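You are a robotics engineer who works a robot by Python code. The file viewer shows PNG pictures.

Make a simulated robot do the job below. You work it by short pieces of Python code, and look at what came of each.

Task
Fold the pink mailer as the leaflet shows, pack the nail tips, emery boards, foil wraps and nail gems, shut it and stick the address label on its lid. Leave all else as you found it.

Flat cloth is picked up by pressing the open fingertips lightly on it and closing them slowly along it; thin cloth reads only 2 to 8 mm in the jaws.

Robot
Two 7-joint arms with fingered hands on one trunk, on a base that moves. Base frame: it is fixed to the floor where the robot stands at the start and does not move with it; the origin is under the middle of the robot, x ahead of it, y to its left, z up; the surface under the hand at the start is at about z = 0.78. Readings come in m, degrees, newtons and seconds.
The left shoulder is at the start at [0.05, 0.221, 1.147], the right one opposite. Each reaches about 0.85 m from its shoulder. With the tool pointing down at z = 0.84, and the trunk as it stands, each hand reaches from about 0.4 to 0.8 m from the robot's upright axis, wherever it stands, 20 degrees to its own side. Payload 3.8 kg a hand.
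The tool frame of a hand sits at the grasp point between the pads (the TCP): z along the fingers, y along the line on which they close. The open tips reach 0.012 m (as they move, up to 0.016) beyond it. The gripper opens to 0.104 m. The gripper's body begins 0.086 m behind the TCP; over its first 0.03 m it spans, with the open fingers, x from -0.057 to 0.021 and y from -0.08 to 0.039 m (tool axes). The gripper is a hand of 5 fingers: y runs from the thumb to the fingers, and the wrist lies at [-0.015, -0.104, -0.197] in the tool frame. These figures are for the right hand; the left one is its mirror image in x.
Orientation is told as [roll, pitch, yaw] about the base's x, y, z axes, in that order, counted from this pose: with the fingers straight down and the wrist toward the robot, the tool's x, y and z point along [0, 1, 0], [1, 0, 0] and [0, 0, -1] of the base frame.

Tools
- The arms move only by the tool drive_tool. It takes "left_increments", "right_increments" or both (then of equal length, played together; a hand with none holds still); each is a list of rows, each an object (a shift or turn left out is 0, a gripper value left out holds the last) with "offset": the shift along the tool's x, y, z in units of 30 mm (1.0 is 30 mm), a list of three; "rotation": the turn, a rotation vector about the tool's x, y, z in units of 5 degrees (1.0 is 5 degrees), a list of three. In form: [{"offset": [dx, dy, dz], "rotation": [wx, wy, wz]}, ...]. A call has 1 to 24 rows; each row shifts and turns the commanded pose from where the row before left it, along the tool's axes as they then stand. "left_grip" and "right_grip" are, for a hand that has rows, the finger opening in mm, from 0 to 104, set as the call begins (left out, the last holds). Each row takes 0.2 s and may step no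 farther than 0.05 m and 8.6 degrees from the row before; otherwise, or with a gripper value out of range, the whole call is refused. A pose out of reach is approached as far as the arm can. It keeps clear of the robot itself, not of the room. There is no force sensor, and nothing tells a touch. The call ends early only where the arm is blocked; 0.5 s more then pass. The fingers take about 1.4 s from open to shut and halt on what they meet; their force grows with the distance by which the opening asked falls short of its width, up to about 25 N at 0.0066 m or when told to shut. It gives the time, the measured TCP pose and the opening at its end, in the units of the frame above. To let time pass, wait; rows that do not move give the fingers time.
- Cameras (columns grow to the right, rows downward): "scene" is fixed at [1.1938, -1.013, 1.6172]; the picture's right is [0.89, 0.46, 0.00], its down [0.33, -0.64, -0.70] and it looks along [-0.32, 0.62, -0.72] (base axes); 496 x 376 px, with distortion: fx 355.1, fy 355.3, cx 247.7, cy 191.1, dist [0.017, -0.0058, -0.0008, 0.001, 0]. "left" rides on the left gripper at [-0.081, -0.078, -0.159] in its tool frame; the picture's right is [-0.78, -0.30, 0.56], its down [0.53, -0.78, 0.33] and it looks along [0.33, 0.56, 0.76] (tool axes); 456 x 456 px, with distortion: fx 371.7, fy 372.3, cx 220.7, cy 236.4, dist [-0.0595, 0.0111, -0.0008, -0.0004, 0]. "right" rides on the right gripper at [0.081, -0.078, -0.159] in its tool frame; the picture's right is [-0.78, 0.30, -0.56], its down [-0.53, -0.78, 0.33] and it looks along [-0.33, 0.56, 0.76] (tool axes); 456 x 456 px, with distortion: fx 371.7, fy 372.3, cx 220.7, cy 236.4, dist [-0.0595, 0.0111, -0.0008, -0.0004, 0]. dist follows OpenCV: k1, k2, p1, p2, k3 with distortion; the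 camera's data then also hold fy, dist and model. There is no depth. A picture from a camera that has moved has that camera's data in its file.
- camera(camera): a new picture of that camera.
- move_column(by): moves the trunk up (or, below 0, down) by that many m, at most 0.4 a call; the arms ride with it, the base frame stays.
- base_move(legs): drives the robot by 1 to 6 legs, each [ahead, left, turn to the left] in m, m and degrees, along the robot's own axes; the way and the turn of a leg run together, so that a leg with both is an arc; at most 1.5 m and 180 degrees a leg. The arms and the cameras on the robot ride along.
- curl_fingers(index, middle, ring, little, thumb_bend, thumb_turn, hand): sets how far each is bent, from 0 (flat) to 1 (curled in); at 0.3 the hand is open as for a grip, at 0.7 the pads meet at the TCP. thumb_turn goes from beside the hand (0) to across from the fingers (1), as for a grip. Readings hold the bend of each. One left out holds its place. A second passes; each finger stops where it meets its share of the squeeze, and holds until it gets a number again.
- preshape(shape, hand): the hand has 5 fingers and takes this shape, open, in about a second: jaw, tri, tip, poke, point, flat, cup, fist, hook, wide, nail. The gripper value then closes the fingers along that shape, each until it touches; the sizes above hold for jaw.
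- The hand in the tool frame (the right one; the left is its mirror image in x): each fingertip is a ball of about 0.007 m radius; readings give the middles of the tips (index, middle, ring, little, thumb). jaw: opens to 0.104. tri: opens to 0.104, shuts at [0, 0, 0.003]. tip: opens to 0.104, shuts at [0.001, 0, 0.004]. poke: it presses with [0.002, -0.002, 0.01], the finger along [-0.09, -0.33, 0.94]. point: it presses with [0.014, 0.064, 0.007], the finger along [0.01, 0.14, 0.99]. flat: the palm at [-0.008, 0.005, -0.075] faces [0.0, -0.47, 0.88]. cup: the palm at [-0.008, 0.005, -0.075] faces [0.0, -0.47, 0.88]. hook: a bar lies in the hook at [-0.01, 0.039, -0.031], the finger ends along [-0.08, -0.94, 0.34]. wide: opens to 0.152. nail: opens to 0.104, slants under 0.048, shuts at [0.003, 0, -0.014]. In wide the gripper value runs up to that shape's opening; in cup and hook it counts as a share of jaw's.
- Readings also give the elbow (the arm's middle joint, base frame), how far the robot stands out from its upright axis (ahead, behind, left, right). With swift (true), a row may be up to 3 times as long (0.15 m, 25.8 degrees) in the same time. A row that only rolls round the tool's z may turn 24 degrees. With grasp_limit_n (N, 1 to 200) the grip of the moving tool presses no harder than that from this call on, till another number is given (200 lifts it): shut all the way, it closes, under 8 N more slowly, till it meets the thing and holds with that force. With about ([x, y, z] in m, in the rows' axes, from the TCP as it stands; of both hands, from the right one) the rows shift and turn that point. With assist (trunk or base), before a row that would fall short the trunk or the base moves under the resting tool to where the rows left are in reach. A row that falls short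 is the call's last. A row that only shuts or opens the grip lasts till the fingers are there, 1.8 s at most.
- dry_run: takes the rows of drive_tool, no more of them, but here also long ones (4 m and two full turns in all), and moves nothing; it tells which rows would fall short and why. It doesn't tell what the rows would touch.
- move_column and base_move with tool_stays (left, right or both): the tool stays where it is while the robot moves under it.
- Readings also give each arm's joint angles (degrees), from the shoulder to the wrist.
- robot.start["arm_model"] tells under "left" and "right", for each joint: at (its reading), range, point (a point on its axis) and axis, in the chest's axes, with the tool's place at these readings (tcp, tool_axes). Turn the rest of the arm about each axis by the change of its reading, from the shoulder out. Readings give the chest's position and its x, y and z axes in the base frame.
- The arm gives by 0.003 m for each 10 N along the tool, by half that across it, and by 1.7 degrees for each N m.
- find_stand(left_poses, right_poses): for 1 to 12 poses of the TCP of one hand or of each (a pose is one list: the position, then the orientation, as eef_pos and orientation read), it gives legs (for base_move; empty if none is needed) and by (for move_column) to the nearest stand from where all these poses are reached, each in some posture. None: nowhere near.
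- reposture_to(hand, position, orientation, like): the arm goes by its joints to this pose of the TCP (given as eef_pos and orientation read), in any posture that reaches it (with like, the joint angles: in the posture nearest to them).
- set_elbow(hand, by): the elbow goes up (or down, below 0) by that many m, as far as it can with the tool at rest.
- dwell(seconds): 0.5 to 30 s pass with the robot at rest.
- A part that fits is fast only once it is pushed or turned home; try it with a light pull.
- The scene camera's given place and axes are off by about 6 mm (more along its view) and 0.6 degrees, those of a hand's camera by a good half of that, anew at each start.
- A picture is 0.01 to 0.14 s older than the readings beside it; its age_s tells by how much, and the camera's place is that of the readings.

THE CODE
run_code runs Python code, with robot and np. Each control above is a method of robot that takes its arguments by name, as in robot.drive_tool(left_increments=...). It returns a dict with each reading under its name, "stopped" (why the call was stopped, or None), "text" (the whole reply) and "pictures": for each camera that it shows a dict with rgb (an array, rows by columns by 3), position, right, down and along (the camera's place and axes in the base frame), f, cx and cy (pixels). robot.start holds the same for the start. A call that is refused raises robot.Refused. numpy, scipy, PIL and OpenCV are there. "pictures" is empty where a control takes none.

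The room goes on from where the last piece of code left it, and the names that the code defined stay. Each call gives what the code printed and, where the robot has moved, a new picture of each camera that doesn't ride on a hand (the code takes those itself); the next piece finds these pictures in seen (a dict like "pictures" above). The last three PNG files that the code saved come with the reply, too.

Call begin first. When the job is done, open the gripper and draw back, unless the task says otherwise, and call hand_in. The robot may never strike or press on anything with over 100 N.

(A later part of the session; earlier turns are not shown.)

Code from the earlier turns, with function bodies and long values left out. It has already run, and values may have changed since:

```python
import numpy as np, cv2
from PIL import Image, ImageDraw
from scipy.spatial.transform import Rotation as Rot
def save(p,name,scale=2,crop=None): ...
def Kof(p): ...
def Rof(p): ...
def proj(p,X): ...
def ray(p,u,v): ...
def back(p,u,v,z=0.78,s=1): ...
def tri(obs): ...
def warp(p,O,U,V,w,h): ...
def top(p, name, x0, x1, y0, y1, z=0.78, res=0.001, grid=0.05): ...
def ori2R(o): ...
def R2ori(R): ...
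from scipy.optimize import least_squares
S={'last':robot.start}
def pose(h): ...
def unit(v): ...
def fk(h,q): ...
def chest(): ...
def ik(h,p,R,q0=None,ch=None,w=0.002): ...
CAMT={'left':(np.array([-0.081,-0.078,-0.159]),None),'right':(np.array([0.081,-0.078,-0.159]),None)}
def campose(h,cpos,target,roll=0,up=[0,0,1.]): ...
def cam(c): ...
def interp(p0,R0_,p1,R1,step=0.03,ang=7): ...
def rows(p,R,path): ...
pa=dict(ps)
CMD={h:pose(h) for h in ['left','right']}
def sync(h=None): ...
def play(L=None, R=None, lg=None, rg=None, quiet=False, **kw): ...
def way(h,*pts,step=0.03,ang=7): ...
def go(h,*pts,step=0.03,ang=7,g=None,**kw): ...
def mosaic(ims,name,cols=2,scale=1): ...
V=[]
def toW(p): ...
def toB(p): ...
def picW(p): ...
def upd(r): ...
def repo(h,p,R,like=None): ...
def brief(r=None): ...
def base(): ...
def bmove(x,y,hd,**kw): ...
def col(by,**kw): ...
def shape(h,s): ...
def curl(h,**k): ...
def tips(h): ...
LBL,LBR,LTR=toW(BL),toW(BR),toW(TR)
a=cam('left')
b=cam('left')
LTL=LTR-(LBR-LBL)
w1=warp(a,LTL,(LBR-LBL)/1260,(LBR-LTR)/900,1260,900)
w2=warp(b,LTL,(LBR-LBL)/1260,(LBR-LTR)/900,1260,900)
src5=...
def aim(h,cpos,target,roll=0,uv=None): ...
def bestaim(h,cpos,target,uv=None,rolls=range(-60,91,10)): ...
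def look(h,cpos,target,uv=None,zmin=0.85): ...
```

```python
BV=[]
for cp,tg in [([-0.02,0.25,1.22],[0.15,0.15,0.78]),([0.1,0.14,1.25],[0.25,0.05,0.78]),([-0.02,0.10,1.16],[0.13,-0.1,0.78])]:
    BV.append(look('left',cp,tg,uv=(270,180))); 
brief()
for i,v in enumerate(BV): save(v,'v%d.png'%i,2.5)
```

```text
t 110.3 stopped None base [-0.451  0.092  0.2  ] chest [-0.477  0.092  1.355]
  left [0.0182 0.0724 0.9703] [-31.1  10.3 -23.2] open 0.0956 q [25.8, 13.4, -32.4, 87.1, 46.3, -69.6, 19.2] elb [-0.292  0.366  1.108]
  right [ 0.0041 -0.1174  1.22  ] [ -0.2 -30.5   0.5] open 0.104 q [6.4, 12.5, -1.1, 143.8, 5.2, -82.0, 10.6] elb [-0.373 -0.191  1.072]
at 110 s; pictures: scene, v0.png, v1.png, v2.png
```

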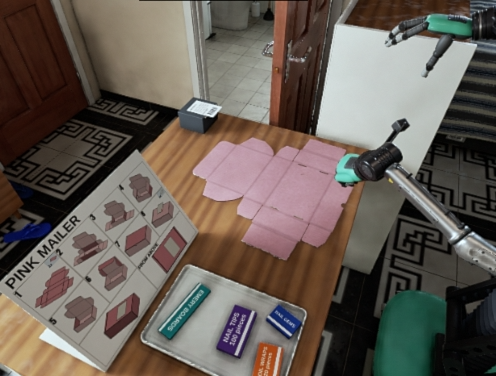

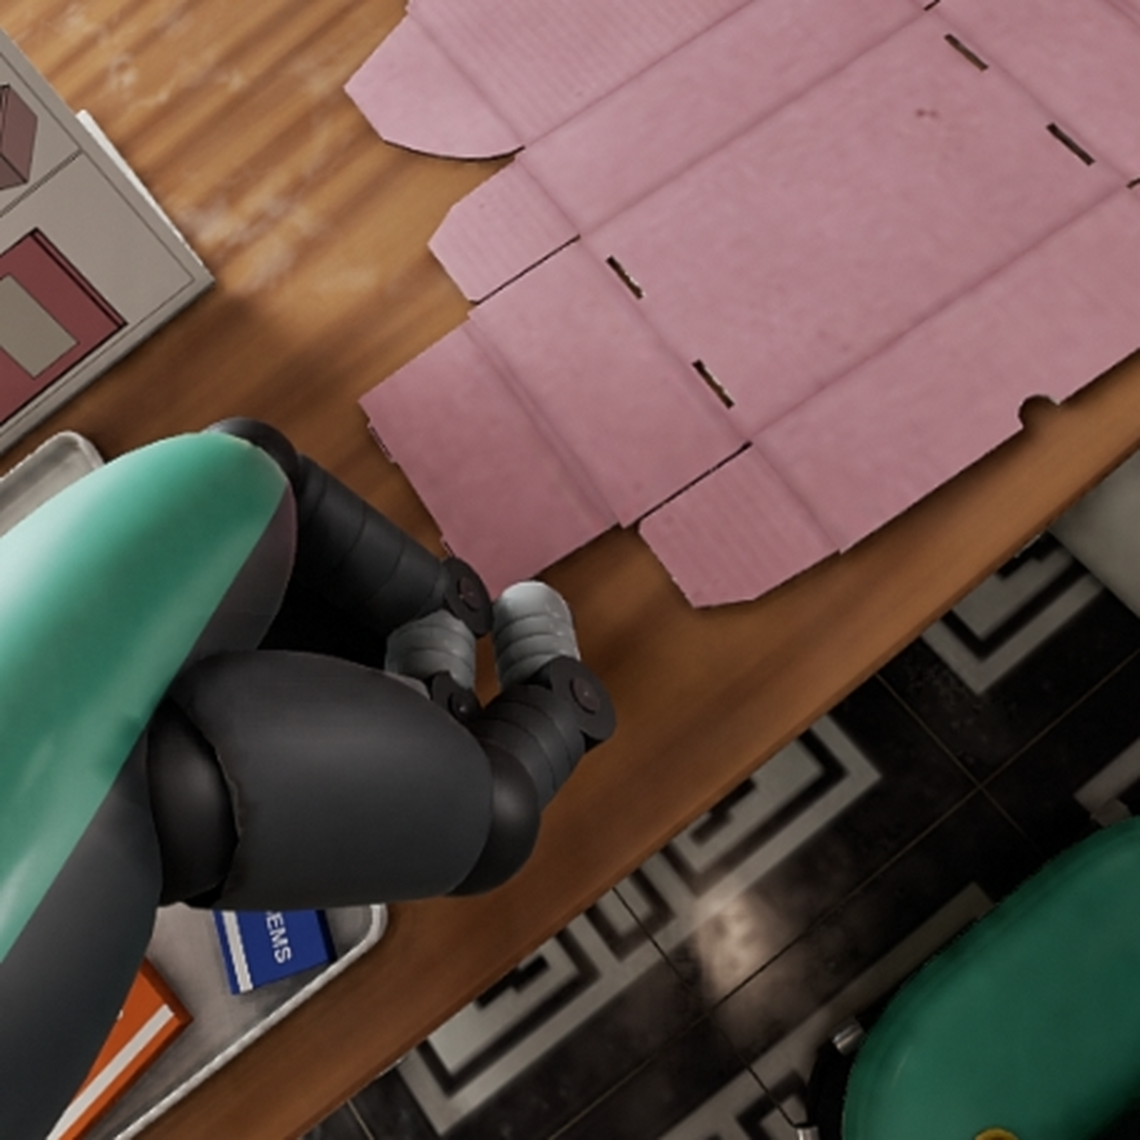

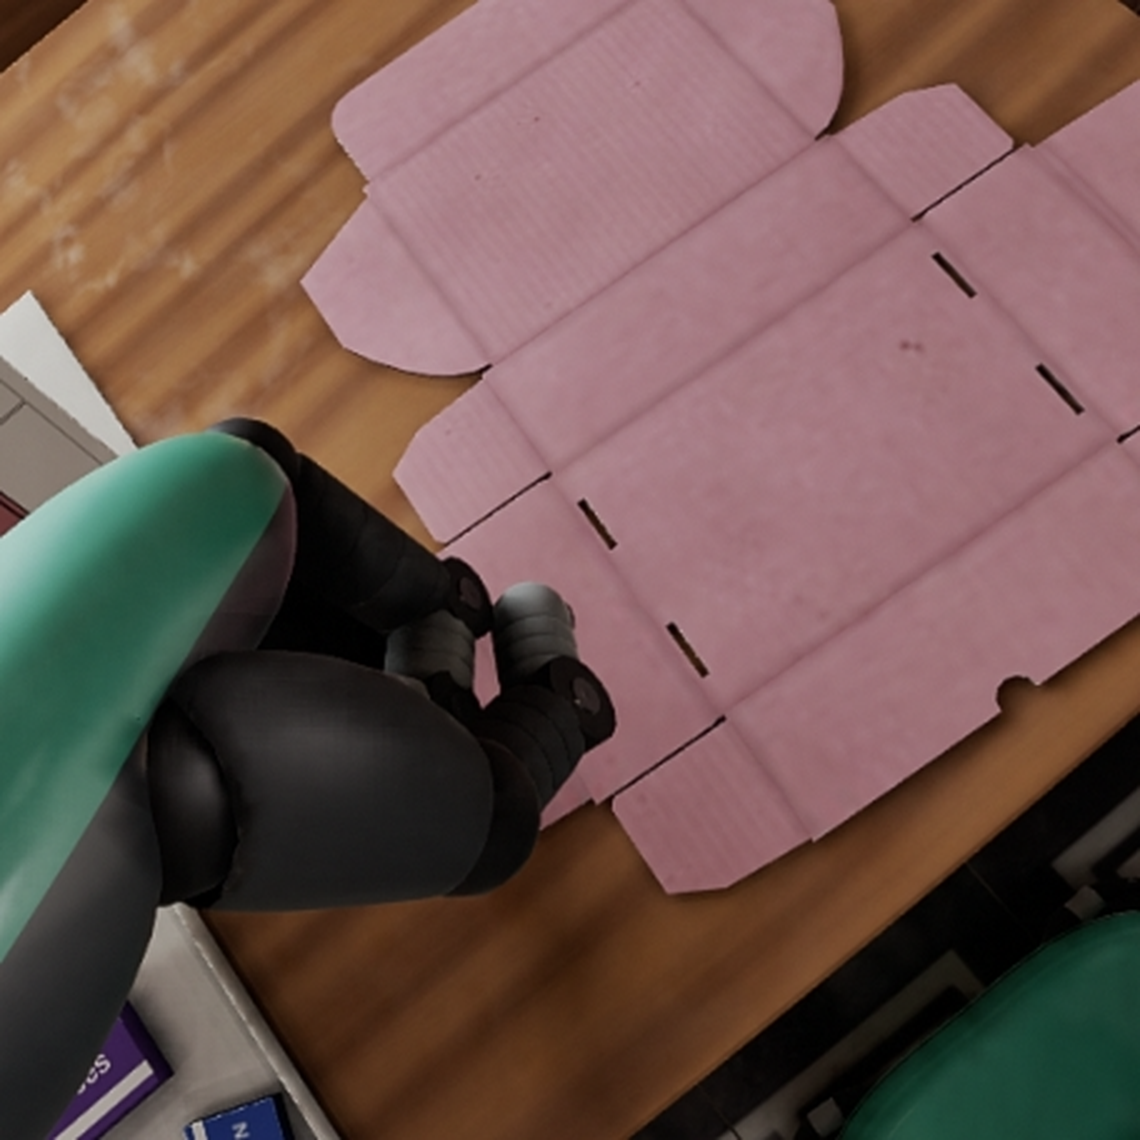

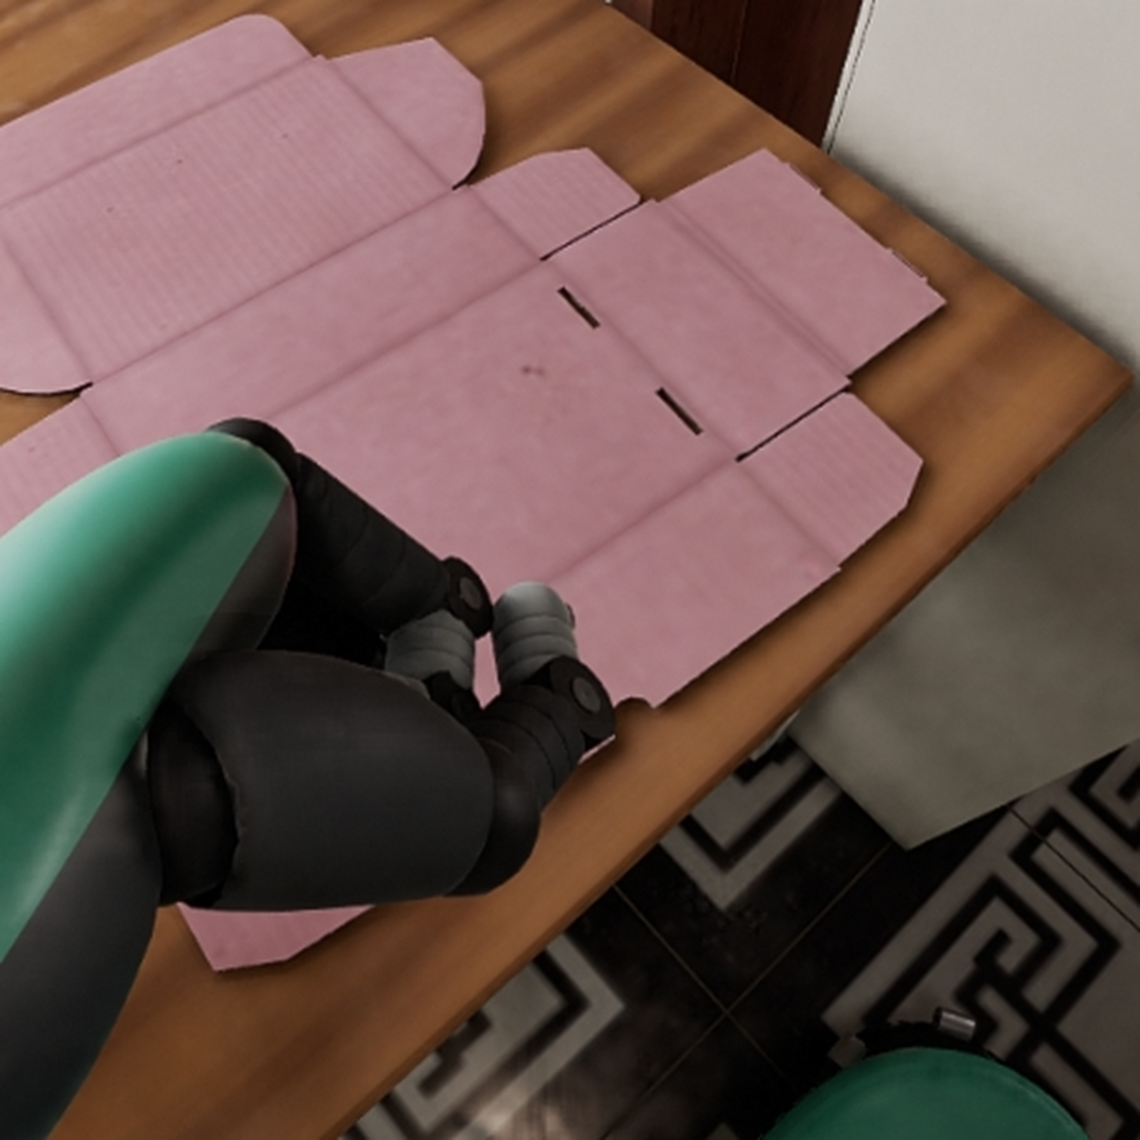

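```python
F={'sLB':[(625,277),(597,524),None],'sLF':[(713,383),(688,650),None],'sRB':[(966,52),(954,275),(579,307)],'sRF':[(1070,144),(1060,389),(679,412)],
'cBL':[(579,238),(550,475),None],'cFL':[(750,444),(724,718),None],'cBR':[(926,8),(914,219),(542,259)],'cFR':[(1129,186),(1119,440),(738,460)],
'lidflapL':[(345,89),(301,282),None],'earBL':[(428,244),(392,474),None],'earFL':[(694,607),(668,893),(217,970)],'fwL':[(841,552),(814,841),None],'notchL':[(1022,428),(1000,714),None],'notchR':[(1058,404),(1042,684),(653,709)],'earBR':[None,(953,84),(587,148)]}
for k,v in F.items():
    X,e=tri([(BV[i],*uv,2.5) for i,uv in enumerate(v) if uv]); print(k,X,np.round(np.array(e)*1000,1))
for cp,tg in [([-0.10,0.16,0.90],[0.15,0.22,0.78]),([-0.12,0.12,0.88],[0.1,-0.1,0.78])]:
    for uv in [(300,140),(330,240),(230,100)]:
        b=bestaim('left',cp,tg,uv)
        if b: print(uv,b[1],R2ori(b[2]),np.round(b[3]))
```

```text
sLB [0.2414 0.1093 0.7919] [0.2 0.2]
sLF [0.1617 0.1158 0.7917] [0. 0.]
sRB [ 0.2231 -0.1167  0.789 ] [0.3 0.7 0.8]
sRF [ 0.1433 -0.1102  0.7881] [0.1 0.4 0.4]
cBL [0.2793 0.1113 0.7906] [0. 0.]
cFL [0.1252 0.1235 0.789 ] [0.3 0.3]
cBR [ 0.2609 -0.1246  0.7887] [0.2 0.3 0.4]
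cFR [ 0.106  -0.1126  0.7865] [0.1 0.5 0.5]
lidflapL [0.4737 0.148  0.7904] [0.3 0.3]
earBL [0.3371 0.1759 0.7932] [0.3 0.3]
earFL [0.079  0.1971 0.7867] [0.5 0.7 0.7]
fwL [0.0551 0.1284 0.7897] [0.3 0.3]
notchL [0.0458 0.0244 0.7906] [0.1 0.1]
notchR [0.0441 0.0005 0.7869] [0.7 1.2 0.6]
earBR [ 0.3069 -0.1977  0.7891] [0.7 0.7]
(300, 140) [0.0169 0.2706 0.7911] [  3.6361 -23.6088   8.6242] [  1.  20. -37.  80. -52. -41.  85.]
(330, 240) [0.0506 0.2601 0.8287] [  5.3242 -37.6854   1.4182] [ -8. -14.   6.  77.  12.   7. -29.]
(230, 100) [0.0009 0.2521 0.7618] [ -1.1171 -13.0283   7.149 ] [ -7.  -1. -10.  78. -31. -26.  38.]
(300, 140) [0.0151 0.0551 0.7563] [-28.0523 -26.9556 -24.8444] [ 31.   8. -77.  33.  20.  27.  48.]
(330, 240) [0.0391 0.0421 0.8001] [-32.0381 -42.0628 -21.3997] [ 31.  -1. -67.  17.  16.  47.  42.]
(230, 100) [-0.0019  0.0536  0.7406] [-20.5599 -20.1746 -38.3481] [ 19.  -8.  -6.  34.  80. -38. -90.]
at 110 s; pictures: none, as the robot has not moved
```

```python
def camT(h,r=None):
    return pose(h)
CV={'left':[],'right':[]}
def grab(h):
    p=cam(h); p['tool']=pose(h); p['hand']=h; return p
shape('right','fist')
for p,o in [([0.10,0.22,1.0],[0,0,-30]),([0.12,0.20,0.98],[0,10,-70]),([0.10,0.08,0.98],[-20,10,-10]),([0.12,0.06,1.0],[-10,15,25]),([0.08,0.12,0.95],[-20,-10,-20]),([0.2,0.30,1.0],[-20,10,-50]),([0.10,0.36,1.02],[0,0,-10])]:
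    q,e,a,pts=ik('left',p,ori2R(o))
    if e>0.001: print('skip',p); continue
    try: go('left',(np.array(p),ori2R(o)),quiet=True)
    except RuntimeError: pass
    upd(robot.dwell(seconds=0.5)); CV['left'].append(grab('left'))
go('left',(np.array([0.10,0.45,1.08]),ori2R([0,-10,0])))
mosaic(CV['left'],'m.png',4,0.8); brief()
```

```text
skip [0.2, 0.3, 1.0]
left at [0.1009 0.4512 1.0791] err mm [ 0.9  1.2 -0.9] deg 0.3 open 0.0956
t 128.8 stopped None base [-0.451  0.092  0.2  ] chest [-0.478  0.092  1.355]
  left [0.1009 0.4512 1.0791] [ -0.2 -10.1   0.3] open 0.0956 q [29.1, 64.6, -32.1, 101.1, 46.5, -51.1, 30.5] elb [-0.347  0.571  1.246]
  right [ 0.0027 -0.1171  1.2203] [ -0.2 -30.5   0.5] open 0.0001 q [6.4, 12.5, -1.1, 143.8, 5.2, -82.0, 10.6] elb [-0.373 -0.191  1.074]
at 129 s; pictures: scene, m.png
```

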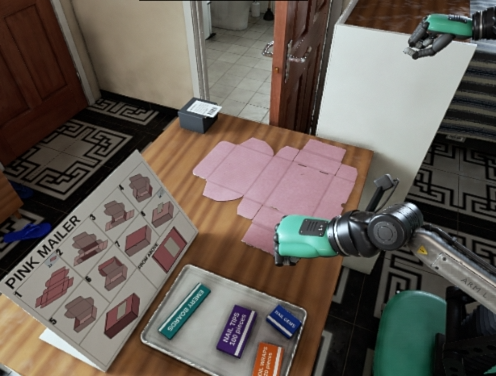

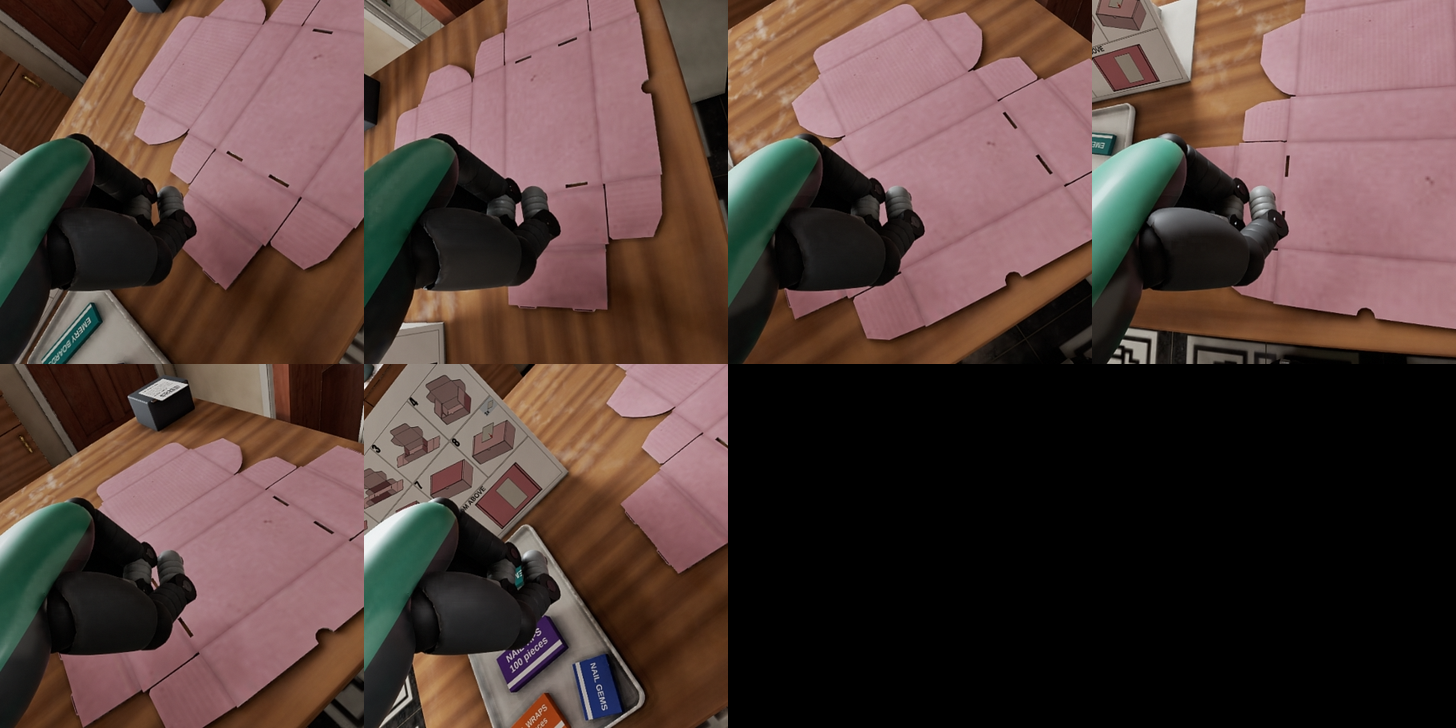

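```python
sc=cam('scene')
print('cabinet top near corner',tri([(sc,1428,132,3),(picW(V[0]),0,0,1)])[0] if False else '')
# cabinet side plane from floor corner in v2
print('cab floor corner',back(BV[2],908,848,0,2.5),'scene',back(sc,1110,821,0,3))
for uv in [(1428,132),(1005,72)]:
    d=ray(sc,uv[0]/3,uv[1]/3); t=(-0.335-sc['position'][1])/d[1]; print(sc['position']+t*d)
for p,o in [([0.10,-0.05,1.05],[0,-5,20]),([0.12,0.0,1.0],[0,10,60]),([0.10,0.10,0.98],[20,10,10]),([0.12,0.14,1.0],[10,15,-20]),([0.08,0.06,0.95],[20,-10,20]),([0.10,0.16,1.0],[20,0,50])]:
    q,e,a,pts=ik('right',p,ori2R(o)); print(np.round(q),round(e,4),'elbow',pts[3],'wrist',pts[5])
```

```text
cabinet top near corner 
cab floor corner [-0.1562 -0.3248  0.    ] scene [-0.1557 -0.3424  0.    ]
[-0.1544 -0.335   1.1938]
[ 0.2379 -0.335   1.1885]
[ 22.   8. -10. 100.  18. -78.  -6.] 0.0 elbow [-0.3008 -0.1657  1.0976] wrist [-0.0088 -0.1056  1.2375]
[ 42.   1. -12.  64.  29. -87. -47.] 0.0 elbow [-0.2207 -0.1248  1.1568] wrist [ 0.0987 -0.067   1.2124]
[ 30. -11. -10.  74.  11. -76.  12.] 0.0 elbow [-0.2717 -0.0696  1.12  ] wrist [0.0437 0.0072 1.1757]
[ 40. -20. -16.  60. -14. -82.  48.] 0.0 elbow [-0.242  -0.0222  1.1636] wrist [0.0551 0.1114 1.2122]
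[ 14.  -1. -10.  87.  29. -58. -11.] 0.0 elbow [-0.3411 -0.119   1.0778] wrist [-0.0181 -0.0626  1.1094]
[ 43. -14.  -6.  53.  30. -77. -31.] 0.0 elbow [-0.2236 -0.0537  1.1683] wrist [0.0954 0.0275 1.1803]
at 129 s; pictures: none, as the robot has not moved
```

```python
for p,o in [([0.10,-0.05,1.05],[0,-5,20]),([0.12,0.0,1.0],[0,10,60]),([0.10,0.10,0.98],[20,10,10]),([0.12,0.14,1.0],[10,15,-20]),([0.08,0.06,0.95],[20,-10,20]),([0.10,0.16,1.0],[20,0,50])]:
    try: go('right',(np.array(p),ori2R(o)),quiet=True)
    except RuntimeError: pass
    upd(robot.dwell(seconds=0.5)); CV['right'].append(grab('right')); print(S['last']['right_elbow'],S['last']['right_joint angles'])
mosaic(CV['right'],'m.png',3,0.8)
```

```text
[-0.3011 -0.1855  1.1018] [22.9, 12.8, -13.1, 100.4, 21.0, -77.2, -2.1]
[-0.2105 -0.1759  1.1713] [46.1, 12.1, -31.1, 64.4, 46.8, -79.7, -37.4]
[-0.232  -0.167   1.1453] [39.5, 11.5, -40.8, 74.4, 35.6, -66.8, 33.2]
[-0.1999 -0.0938  1.1821] [50.2, -2.4, -46.8, 60.6, 17.6, -81.4, 66.1]
[-0.2829 -0.255   1.1337] [30.5, 29.7, -48.5, 87.3, 43.6, -38.2, 23.4]
[-0.1881 -0.1378  1.2043] [55.2, 7.4, -54.2, 53.1, 74.7, -59.2, -16.8]
at 143 s; pictures: scene, m.png
```

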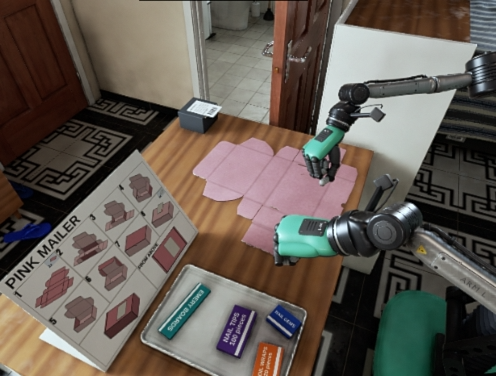

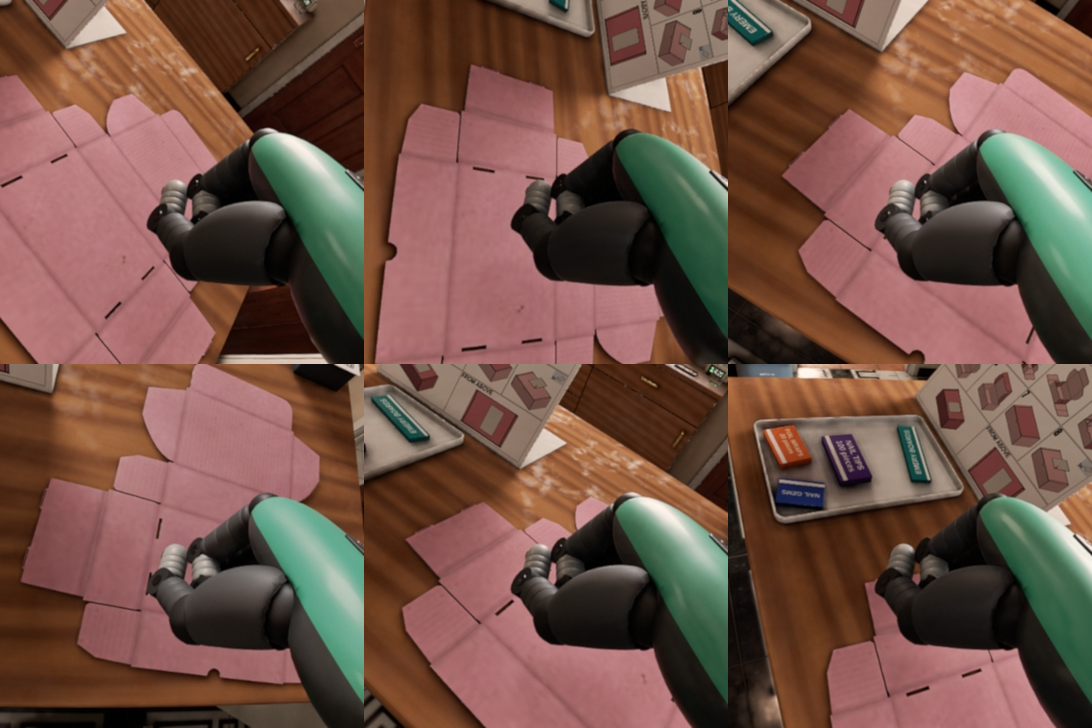

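```python
FP={k:tri([(BV[i],*uv,2.5) for i,uv in enumerate(v) if uv])[0] for k,v in F.items()}
del FP['notchL'],FP['notchR']
FP['notch']=back(BV[1],1017,680,0.789,2.5)
FP.update({'inLB':back(BV[0],359,402,0.79,2.5),'inRB':back(BV[2],765,149,0.79,2.5),'inRF':back(BV[2],946,301,0.79,2.5),'earFR':back(BV[2],923,461,0.789,2.5),'fwR':back(BV[2],840,570,0.789,2.5),'lidflapR':back(BV[2],431,38,0.79,2.5),'spot':back(BV[1],911,346,0.789,2.5),
 'lidcL':back(BV[1],489,368,0.79,2.5),'lidcR':back(BV[1],820,137,0.79,2.5),'tuckL':back(BV[1],365,190,0.79,2.5),'tuckR':back(BV[2],322,57,0.79,2.5),'tuckcL':back(BV[1],335,112,0.79,2.5),'tuckcR':back(BV[2],262,16,0.79,2.5),'owFL':back(BV[0],628,525,0.79,2.5),'owBL':back(BV[0],472,305,0.79,2.5),'owFR':back(BV[2],850,385,0.79,2.5),'owBR':back(BV[2],645,202,0.79,2.5),'inLF':back(CV['left'][0],228,289,0.79,0.8)})
hm=np.zeros((456,456),np.uint8); cv2.fillPoly(hm,[np.array([(0,200),(60,168),(105,162),(200,222),(240,228),(255,290),(200,365),(70,372),(20,456),(0,456)],np.int32)],1)
HM={'left':hm,'right':np.roll(hm[:,::-1],-14,1)|hm[:,::-1]}
for v in BV: v['hand']='left'
sc0=picW(pa); sc0['hand']='scene'
views=BV+CV['left']+CV['right']+[sc0]
def corr(v,c):
    # c: rotation vector and shift in the camera's own axes
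    R=Rof(v).T; o=dict(v); o['position']=v['position']+R@c[3:6]; Rn=R@Rot.from_rotvec(c[:3]).as_matrix()
    o['right'],o['down'],o['along']=Rn[:,0],Rn[:,1],Rn[:,2]; return o
CAL={k:np.zeros(6) for k in ('left','right','scene')}
def patch(v,X,half,res=0.0005):
    n=int(2*half/res)+1
    c=proj(v,[X+[a*half,b*half,0] for a in (-1,1) for b in (-1,1)]+[X])
    H,Wd=v['rgb'].shape[:2]
    if (c<2).any() or (c[:,0]>Wd-3).any() or (c[:,1]>H-3).any(): return None
    if v['hand']!='scene' and HM[v['hand']][c[:,1].astype(int),c[:,0].astype(int)].any(): return None
    a=warp(v,X+[half,half,0],[0,-res,0],[-res,0,0],n,n).astype(np.float32)
    return cv2.GaussianBlur(a[...,2],(0,0),1.5)
def measure(search):
    obs=[]
    cv_=[corr(v,CAL[v['hand']]) for v in views]
    for k,X in FP.items():
        h=0.022 if k[0]=='s' and k!='spot' else 0.012
        ref=None
        for i in [1,0,2,3,4,5,6]:
            ref=patch(cv_[i],X,h)
            if ref is not None: break
        if ref is None: continue
        for j,v in enumerate(cv_):
            hs=search*(2 if v['hand']=='scene' else 1)
            pj=patch(v,X,h+hs)
            if pj is None: continue
            m=cv2.matchTemplate(pj,ref,cv2.TM_CCOEFF_NORMED); _,mx,_,l=cv2.minMaxLoc(m)
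            if mx<0.8 or min(l)==0 or l[0]==m.shape[1]-1 or l[1]==m.shape[0]-1: continue
            sx=0.5*(m[l[1],l[0]-1]-m[l[1],l[0]+1])/(m[l[1],l[0]-1]-2*mx+m[l[1],l[0]+1]); sy=0.5*(m[l[1]-1,l[0]]-m[l[1]+1,l[0]])/(m[l[1]-1,l[0]]-2*mx+m[l[1]+1,l[0]])
            d=(np.array([l[0]+sx,l[1]+sy])-(np.array(m.shape[::-1])-1)/2)*0.0005
            obs.append((k,j,proj(v,X+[-d[1],-d[0],0])[0]))
    return obs
def BA(obs):
    keys=list(FP); n=len(views)
    def un(x): return {'left':x[:6],'right':x[6:12],'scene':x[12:18]},x[18:18+6*n].reshape(n,6),dict(zip(keys,x[18+6*n:].reshape(-1,3)))
    byv={j:[o for o in obs if o[1]==j] for j in range(n)}
    def f(x):
        C,E,P=un(x); r=[]
        for j,v in enumerate(views):
            if byv[j]: r.append(((proj(corr(v,C[v['hand']]+E[j]),[P[o[0]] for o in byv[j]])-np.array([o[2] for o in byv[j]]))/0.4).ravel())
        for k,s in (('left',1),('right',1),('scene',1.7)): r.append(C[k]/(np.array([.006]*3+[.004]*3)*s))
        r.append((E/np.array([.0012]*3+[.0005]*3)).ravel()); r.append((x[18+6*n:]-x0[18+6*n:])/0.05)
        return np.concatenate(r)
    x0=np.r_[CAL['left'],CAL['right'],CAL['scene'],np.zeros(6*n),np.array([FP[k] for k in keys]).ravel()]
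    s=least_squares(f,x0,loss='soft_l1',x_scale=0.001,max_nfev=25); C,E,P=un(s.x); CAL.update(C); FP.update(P)
    print(len(obs),'rms px',np.sqrt(np.mean(s.fun[:2*len(obs)]**2))*0.4)
for srch in (0.009,0.004): 
    obs=measure(srch); BA(obs)
for k in CAL: print(k,np.degrees(CAL[k][:3]),CAL[k][3:]*1000)
for k in FP: print(k,FP[k],sum(o[0]==k for o in obs))
```

```text
182 rms px 0.10184824608380445
225 rms px 0.11266453093891236
left [ 0.0702  0.5256 -0.2687] [ 3.988  -1.3745  2.0242]
right [-0.0001  0.1822 -0.0794] [0.5675 0.469  3.489 ]
scene [-0.1033  0.2153  0.3814] [ 2.241  -3.4464  4.3763]
sLB [0.24   0.1013 0.7837] 3
sLF [0.1605 0.1068 0.7837] 4
sRB [ 0.2231 -0.1285  0.7836] 8
sRF [ 0.1423 -0.1219  0.7832] 6
cBL [0.2791 0.1021 0.7834] 8
cFL [0.1231 0.1144 0.7833] 10
cBR [ 0.2606 -0.1358  0.7841] 8
cFR [ 0.103  -0.1225  0.7825] 5
lidflapL [0.4743 0.1397 0.7838] 11
earBL [0.3363 0.1689 0.7844] 9
earFL [0.0762 0.1882 0.784 ] 11
fwL [0.0517 0.1183 0.7835] 10
earBR [ 0.3084 -0.2113  0.7834] 6
notch [ 0.0496 -0.0037  0.7832] 9
inLB [0.2803 0.2557 0.7841] 7
inRB [ 0.2391 -0.287   0.7831] 4
inRF [ 0.0999 -0.2789  0.7802] 2
earFR [ 0.0444 -0.1907  0.7809] 2
fwR [ 0.0321 -0.1154  0.7831] 3
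lidflapR [ 0.4449 -0.2032  0.7846] 6
spot [ 0.2077 -0.0839  0.7839] 12
lidcL [0.3511 0.0894 0.7837] 10
lidcR [ 0.3339 -0.1357  0.7835] 7
tuckL [0.4981 0.0751 0.783 ] 8
tuckR [ 0.4772 -0.1431  0.7839] 8
tuckcL [0.558  0.0568 0.784 ] 7
tuckcR [ 0.5312 -0.1336  0.7846] 5
owFL [0.1281 0.1881 0.784 ] 10
owBL [0.2851 0.1735 0.7842] 9
owFR [ 0.0972 -0.1976  0.7815] 2
owBR [ 0.2547 -0.2071  0.7837] 6
inLF [0.1401 0.2628 0.7839] 9
at 143 s; pictures: none, as the robot has not moved
```

```python
src6=r'''
def corr(v,c):
    R=Rof(v).T; o=dict(v); o['position']=v['position']+R@c[3:6]; Rn=R@Rot.from_rotvec(c[:3]).as_matrix()
    o['right'],o['down'],o['along']=Rn[:,0],Rn[:,1],Rn[:,2]; return o
def cam(c):
    r=upd(robot.camera(camera=c)); p=corr(r['pictures'][c],CAL[c]); p['hand']=c
    if c!='scene': p['tool']=pose(c); p['tips']=tips(c)
    return p
'''
open('h6.py','w').write(src6+'\nCAL=%r\n'%{k:v.tolist() for k,v in CAL.items()}+'CAL={k:np.array(v) for k,v in CAL.items()}\n'); exec(src6)
cvs=[corr(v,CAL[v['hand']]) for v in views]
C0=np.mean([FP[k] for k in ('cBL','cFL','cBR','cFR')],0); yaw0=np.radians(-4.55)
ex=np.array([np.cos(yaw0),np.sin(yaw0),0]); ey=np.array([-np.sin(yaw0),np.cos(yaw0),0]); C0[2]=0.7837
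res=0.0004; x0,x1,y0,y1=-0.17,0.39,-0.29,0.29; w=int((y1-y0)/res); h=int((x1-x0)/res)
acc=np.zeros((h,w,3)); ws=np.zeros((h,w))
for v in cvs[:9]:
    m=dict(v); mk=(1-cv2.dilate(HM['left'],np.ones((15,15),np.uint8))).astype(np.float32); mk[:3]=0;mk[-3:]=0;mk[:,:3]=0;mk[:,-3:]=0; m['rgb']=cv2.GaussianBlur(mk,(0,0),3)**4
    a=warp(v,C0+x1*ex+y1*ey,-res*ey,-res*ex,w,h); k=np.clip(warp(m,C0+x1*ex+y1*ey,-res*ey,-res*ex,w,h),0,1)
    jj,ii=np.meshgrid(np.arange(w),np.arange(h)); X=C0+x1*ex+y1*ey-res*jj[...,None]*ey-res*ii[...,None]*ex; d=X-v['position']; dist=np.linalg.norm(d,axis=2)
    k=k*(abs(d[...,2])/dist**2)**6
    acc+=a*k[...,None]; ws+=k
im=Image.fromarray((acc/np.maximum(ws,1e-9)[...,None]).astype(np.uint8)); im.save('blank.png'); print(C0,w,h)
for k in FP: print(k,np.round([(FP[k]-C0)@ex*1000,(FP[k]-C0)@ey*1000],1),end='; ')
```

```text
[ 0.1915 -0.0104  0.7837] 1449 1400
sLB [ 39.5 115.2]; sLF [-40.2 114.4]; sRB [  40.9 -115.2]; sRF [ -40.2 -115. ]; cBL [ 78.5 119.1]; cFL [-78. 119.]; cBR [  78.9 -119.4]; cFR [ -79.3 -118.7]; lidflapL [270.  172.2]; earBL [130.2 190.2]; earFL [-130.6  188.9]; fwL [-149.5  117.3]; earBR [ 132.5 -190.9]; notch [-142.    -4.5]; inLB [ 67.5 272.3]; inRB [  69.5 -271.9]; inRF [ -70.  -274.8]; earFR [-132.3 -191.4]; fwR [-150.5 -117.2]; lidflapR [ 267.9 -172. ]; spot [ 22.  -71.9]; lidcL [151.2 112.2]; lidcR [ 151.9 -113.6]; tuckL [298.9 109.6]; tuckR [ 295.4 -109.6]; tuckcL [360.   96.2]; tuckcR [348.4 -95.9]; owFL [-78.9 192.8]; owBL [ 78.8 190.8]; owFR [ -79.1 -194. ]; owBR [  78.7 -191. ]; inLF [-72.9 268.3];
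at 143 s; pictures: blank.png
```

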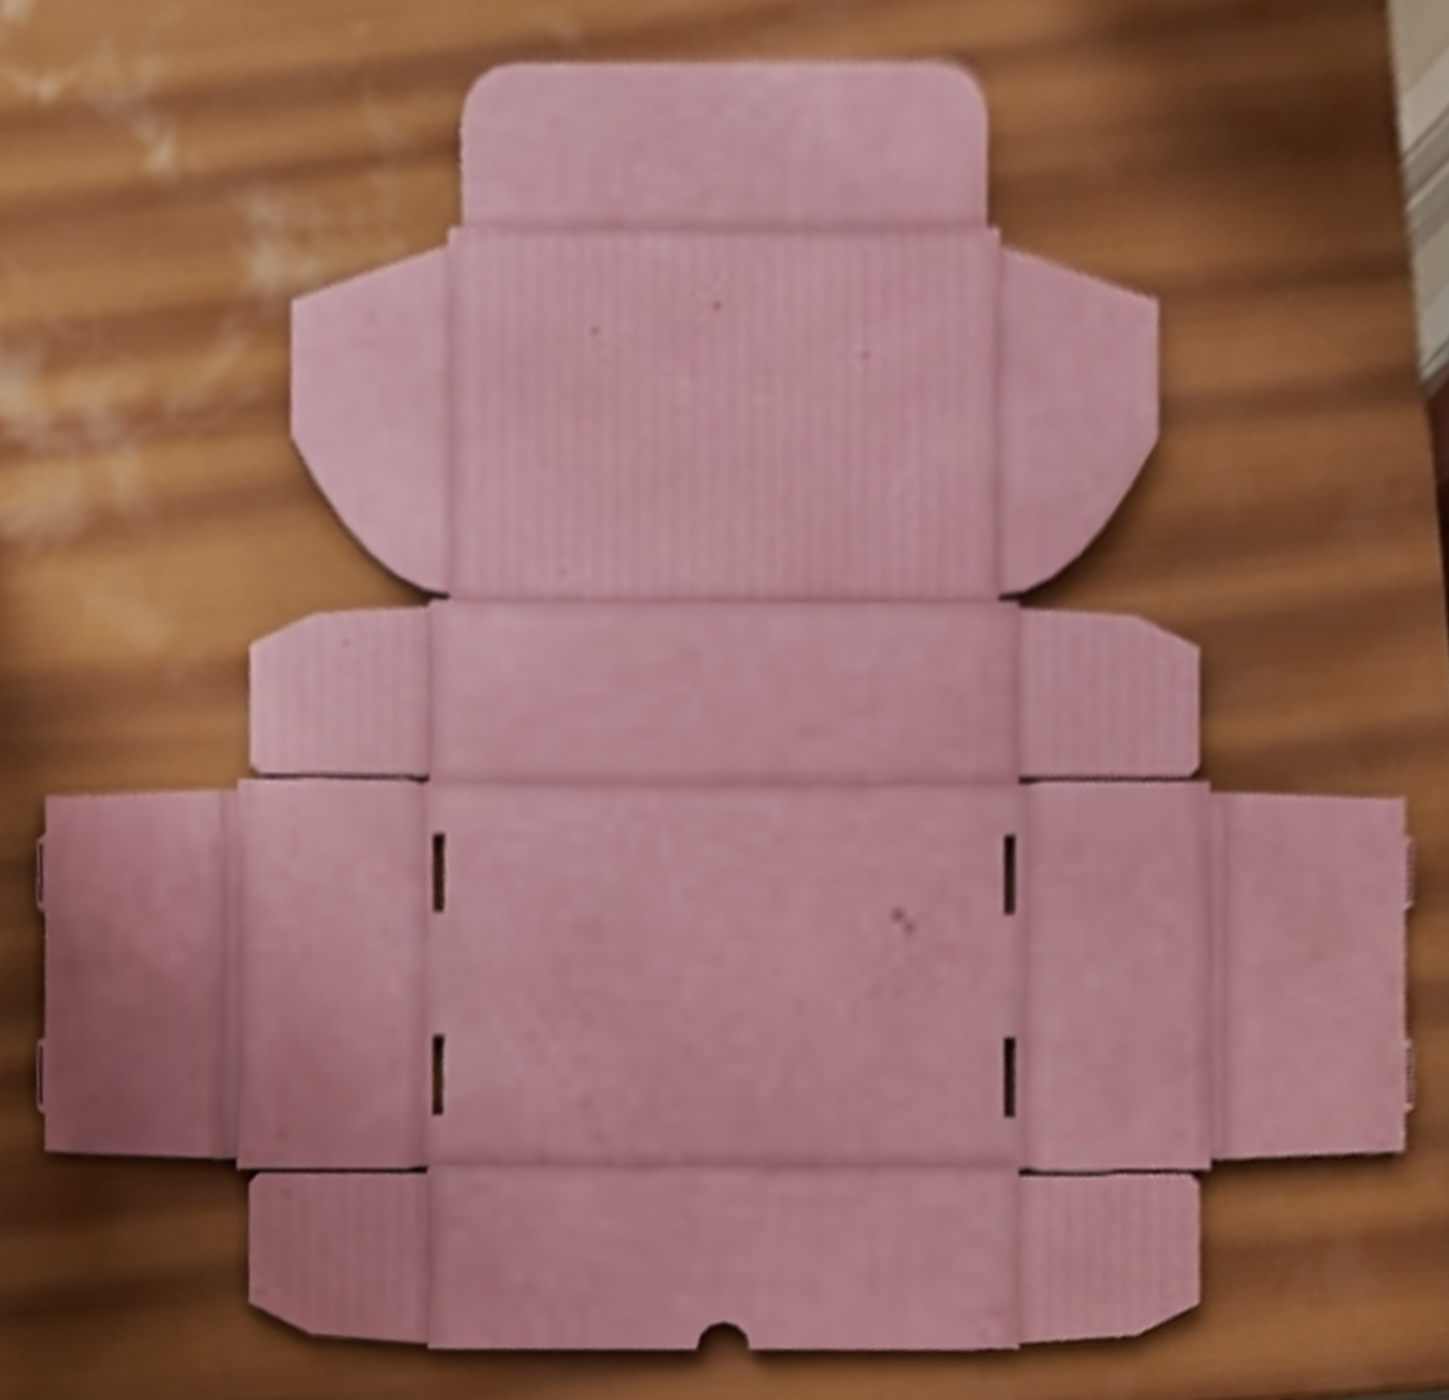

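```python
go('right',(np.array([0.10,-0.10,0.98]),ori2R([0,0,0])))
b=bestaim('left',[0.05,0.24,1.03],[0.10,-0.10,1.01],uv=(320,150)); print(b[1],R2ori(b[2]),b[3])
go('left',(b[1],b[2]))
HS={}
def sideview(v,half=0.11,res=0.0005,h='right'):
    p,R=pose(h); n=int(2*half/res)
    a=warp(v,p+R@[0,half,-0.17],R@[0,-res,0],R@[0,0,res],n,n); im=Image.fromarray(a); d=ImageDraw.Draw(im)
    for y in np.arange(-0.1,0.11,0.02):
        for z in np.arange(-0.16,0.05,0.02):
            u=(half-y)/res; w=(z+0.17)/res; d.ellipse([u-1,w-1,u+1,w+1],fill=(0,255,255) if abs(y)>1e-6 and abs(z)>1e-6 else (255,0,0))
    return im
ims=[]
for s_,g in [('jaw',104),('jaw',40),('nail',48),('nail',20),('poke',None),('point',None)]:
    shape('right',s_)
    if g is not None: play(R=[CMD['right']]*2,rg=g,quiet=True); upd(robot.dwell(seconds=1.0))
    v=cam('left'); HS[(s_,g)]=v; ims.append(sideview(v)); print(s_,g,S['last']['right_bend'],S['last']['right_fingertips'],S['last']['right_opening'])
mosaic(ims,'m.png',3,1.1)
```

```text
right at [ 0.0989 -0.1     0.9773] err mm [-1.1 -0.  -2.7] deg 0.2 open 0.0001
[0.1623 0.0815 1.0362] [  45.9794  -37.194  -116.2261] [ 63.5844  11.3896 -84.0747  25.2484  -6.6134  66.4842  31.4398]
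left at [0.1642 0.0803 1.0364] err mm [ 1.9 -1.2  0.2] deg 0.3 open 0.0956
jaw 104 [0.31, 0.3, 0.3, 0.32, 0.3, 0.97] [[0.0057, 0.0592, 0.0024], [-0.0107, 0.0585, 0.0046], [-0.027, 0.0603, 0.0003], [-0.0431, 0.0549, -0.0177], [0.0, -0.0601, 0.0022]] 0.1012
jaw 40 [0.55, 0.54, 0.54, 0.54, 0.55, 1.0] [[0.0063, 0.0271, 0.0044], [-0.0108, 0.0274, 0.0031], [-0.0275, 0.0279, -0.0004], [-0.0413, 0.0306, -0.0123], [0.0, -0.027, 0.0028]] 0.0396
nail 48 [0.6, 0.93, 0.95, 0.96, 0.39, 1.0] [[0.0021, 0.0308, -0.0138], [-0.0089, -0.0025, -0.0476], [-0.0244, -0.0068, -0.0547], [-0.0367, -0.0079, -0.0609], [0.0012, -0.0321, -0.0136]] 0.0488
nail 20 [0.72, 0.93, 0.95, 0.96, 0.5, 1.0] [[0.0036, 0.0172, -0.0142], [-0.0089, -0.0025, -0.0476], [-0.0244, -0.0068, -0.0547], [-0.0361, -0.0086, -0.0615], [0.002, -0.018, -0.015]] 0.0205
poke None [0.68, 0.91, 0.92, 0.92, 1.0, 0.94] [[0.002, 0.0039, 0.0035], [-0.0094, -0.0041, -0.043], [-0.0258, -0.0063, -0.0511], [-0.0381, -0.008, -0.055], [0.0098, -0.0007, -0.0379]] 0.0
point None [0.26, 0.97, 0.97, 0.97, 0.98, 0.58] [[0.0133, 0.0657, -0.0025], [-0.0105, -0.008, -0.053], [-0.0248, -0.0099, -0.058], [-0.0383, -0.0093, -0.0624], [0.0186, 0.0336, -0.0274]] 0.0
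at 166 s; pictures: scene, m.png
```

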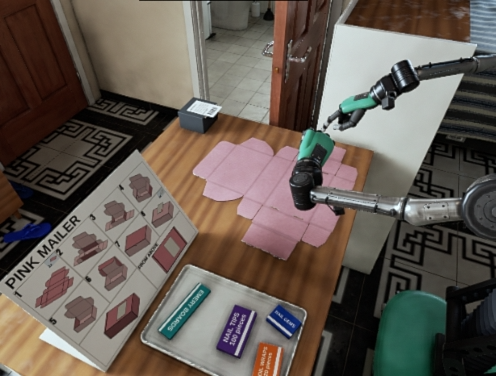

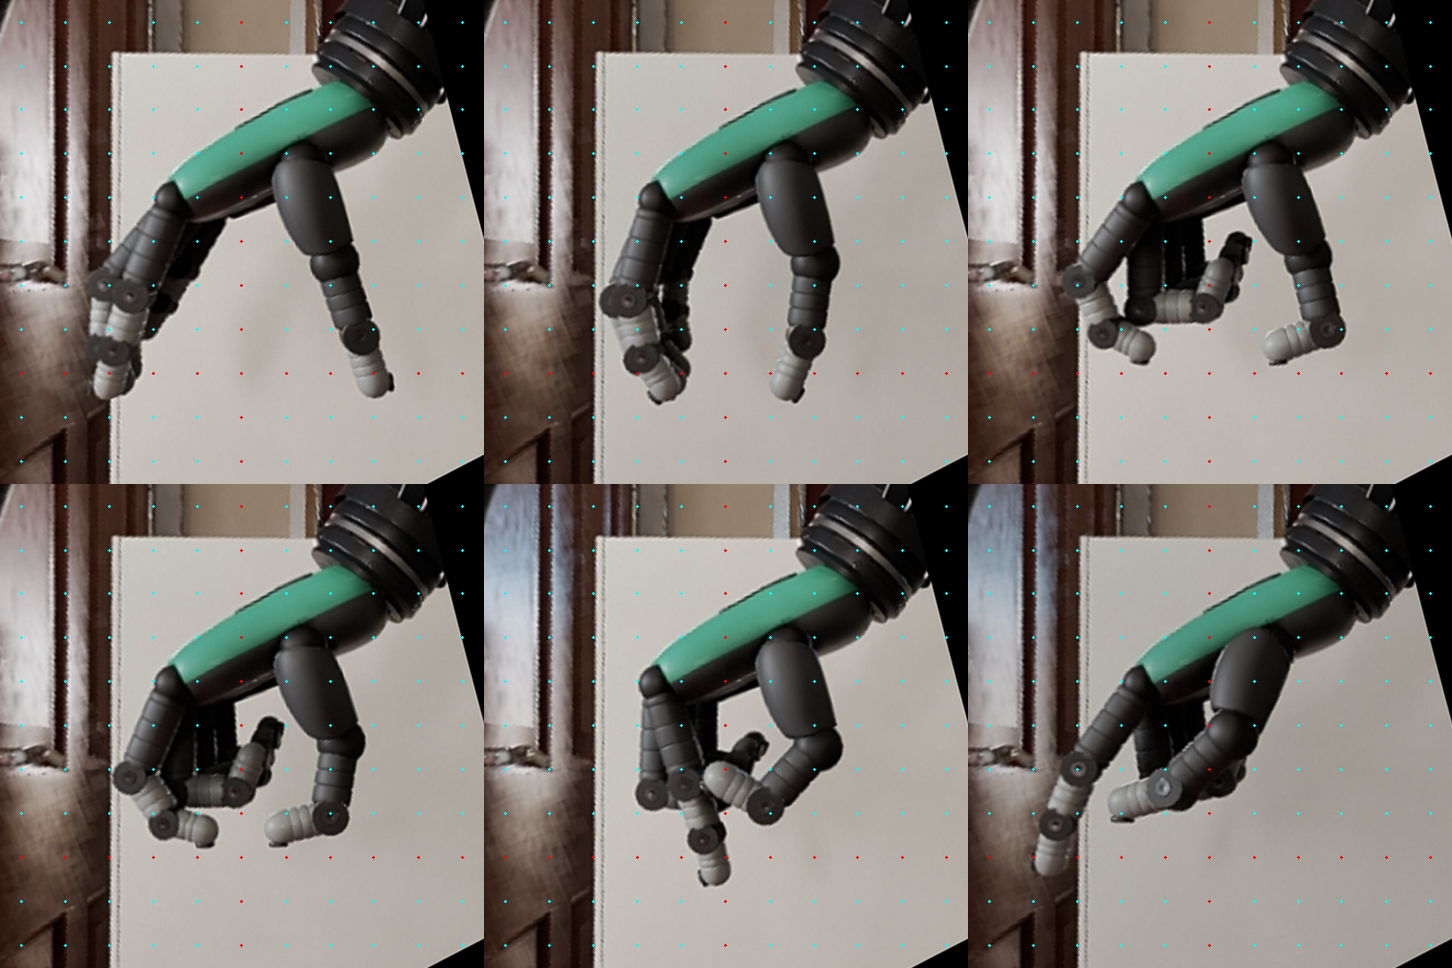

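```python
p,R=pose('right'); ims=[]
for key in [('nail',48),('jaw',40)]:
    res=0.00015; a=warp(HS[key],p+R@[0.002,0.055,-0.035],R@[0,-res,0],R@[0,0,res],730,340); im=Image.fromarray(a); d=ImageDraw.Draw(im)
    for y in np.arange(-0.05,0.051,0.01):
        for z in np.arange(-0.03,0.011,0.01):
            u=(0.055-y)/res; w=(z+0.035)/res; d.ellipse([u-1,w-1,u+1,w+1],fill=(0,255,255) if abs(y)>1e-6 and abs(z)>1e-6 else (255,0,0))
    ims.append(im)
mosaic(ims,'z.png',1,1.3)
shape('right','jaw'); ims=[]
for b,tb,tt in [(0,0,1),(0.15,0.15,0.5),(0.3,0.3,0),(0.45,0.0,0),(0.6,0.6,0),(0.8,0.3,0.5)]:
    r=curl('right',index=b,middle=b,ring=b,little=b,thumb_bend=tb,thumb_turn=tt); upd(robot.dwell(seconds=0.5)); r=S['last']
    print(r['right_bend'],r['right_fingertips']); ims.append(sideview(cam('left'),half=0.12))
mosaic(ims,'m.png',3,0.9)
```

```text
[0.11, 0.01, 0.0, 0.13, 0.08, 0.99] [[0.01, 0.0825, -0.009], [-0.0107, 0.1047, -0.0174], [-0.0333, 0.0978, -0.0247], [-0.0498, 0.0674, -0.0273], [0.0021, -0.0779, -0.0071]]
[0.14, 0.15, 0.15, 0.15, 0.27, 0.54] [[0.0088, 0.0792, -0.0079], [-0.011, 0.0851, -0.0029], [-0.0299, 0.0802, -0.0085], [-0.0487, 0.0671, -0.0264], [0.0669, -0.0652, -0.0219]]
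[0.31, 0.3, 0.3, 0.3, 0.34, 0.05] [[0.0064, 0.0572, 0.0027], [-0.0109, 0.0582, 0.0044], [-0.0269, 0.0601, -0.0004], [-0.0435, 0.0557, -0.0186], [0.1073, -0.0297, -0.0772]]
[0.44, 0.45, 0.45, 0.44, 0.05, 0.0] [[0.0056, 0.0401, 0.0038], [-0.0105, 0.0394, 0.0037], [-0.0291, 0.0396, 0.0009], [-0.0437, 0.0414, -0.0132], [0.1069, -0.0451, -0.0891]]
[0.6, 0.6, 0.6, 0.46, 0.43, 0.12] [[0.0054, 0.0205, 0.0038], [-0.0114, 0.0198, 0.004], [-0.0284, 0.0215, 0.0016], [-0.0455, 0.04, -0.0108], [0.0966, 0.0044, -0.0671]]
[0.8, 0.8, 0.8, 0.71, 0.3, 0.5] [[0.0053, -0.0121, -0.0142], [-0.0103, -0.01, -0.0159], [-0.0257, -0.0117, -0.0201], [-0.0404, 0.0056, -0.0122], [0.0707, -0.056, -0.021]]
at 178 s; pictures: scene, z.png, m.png
```

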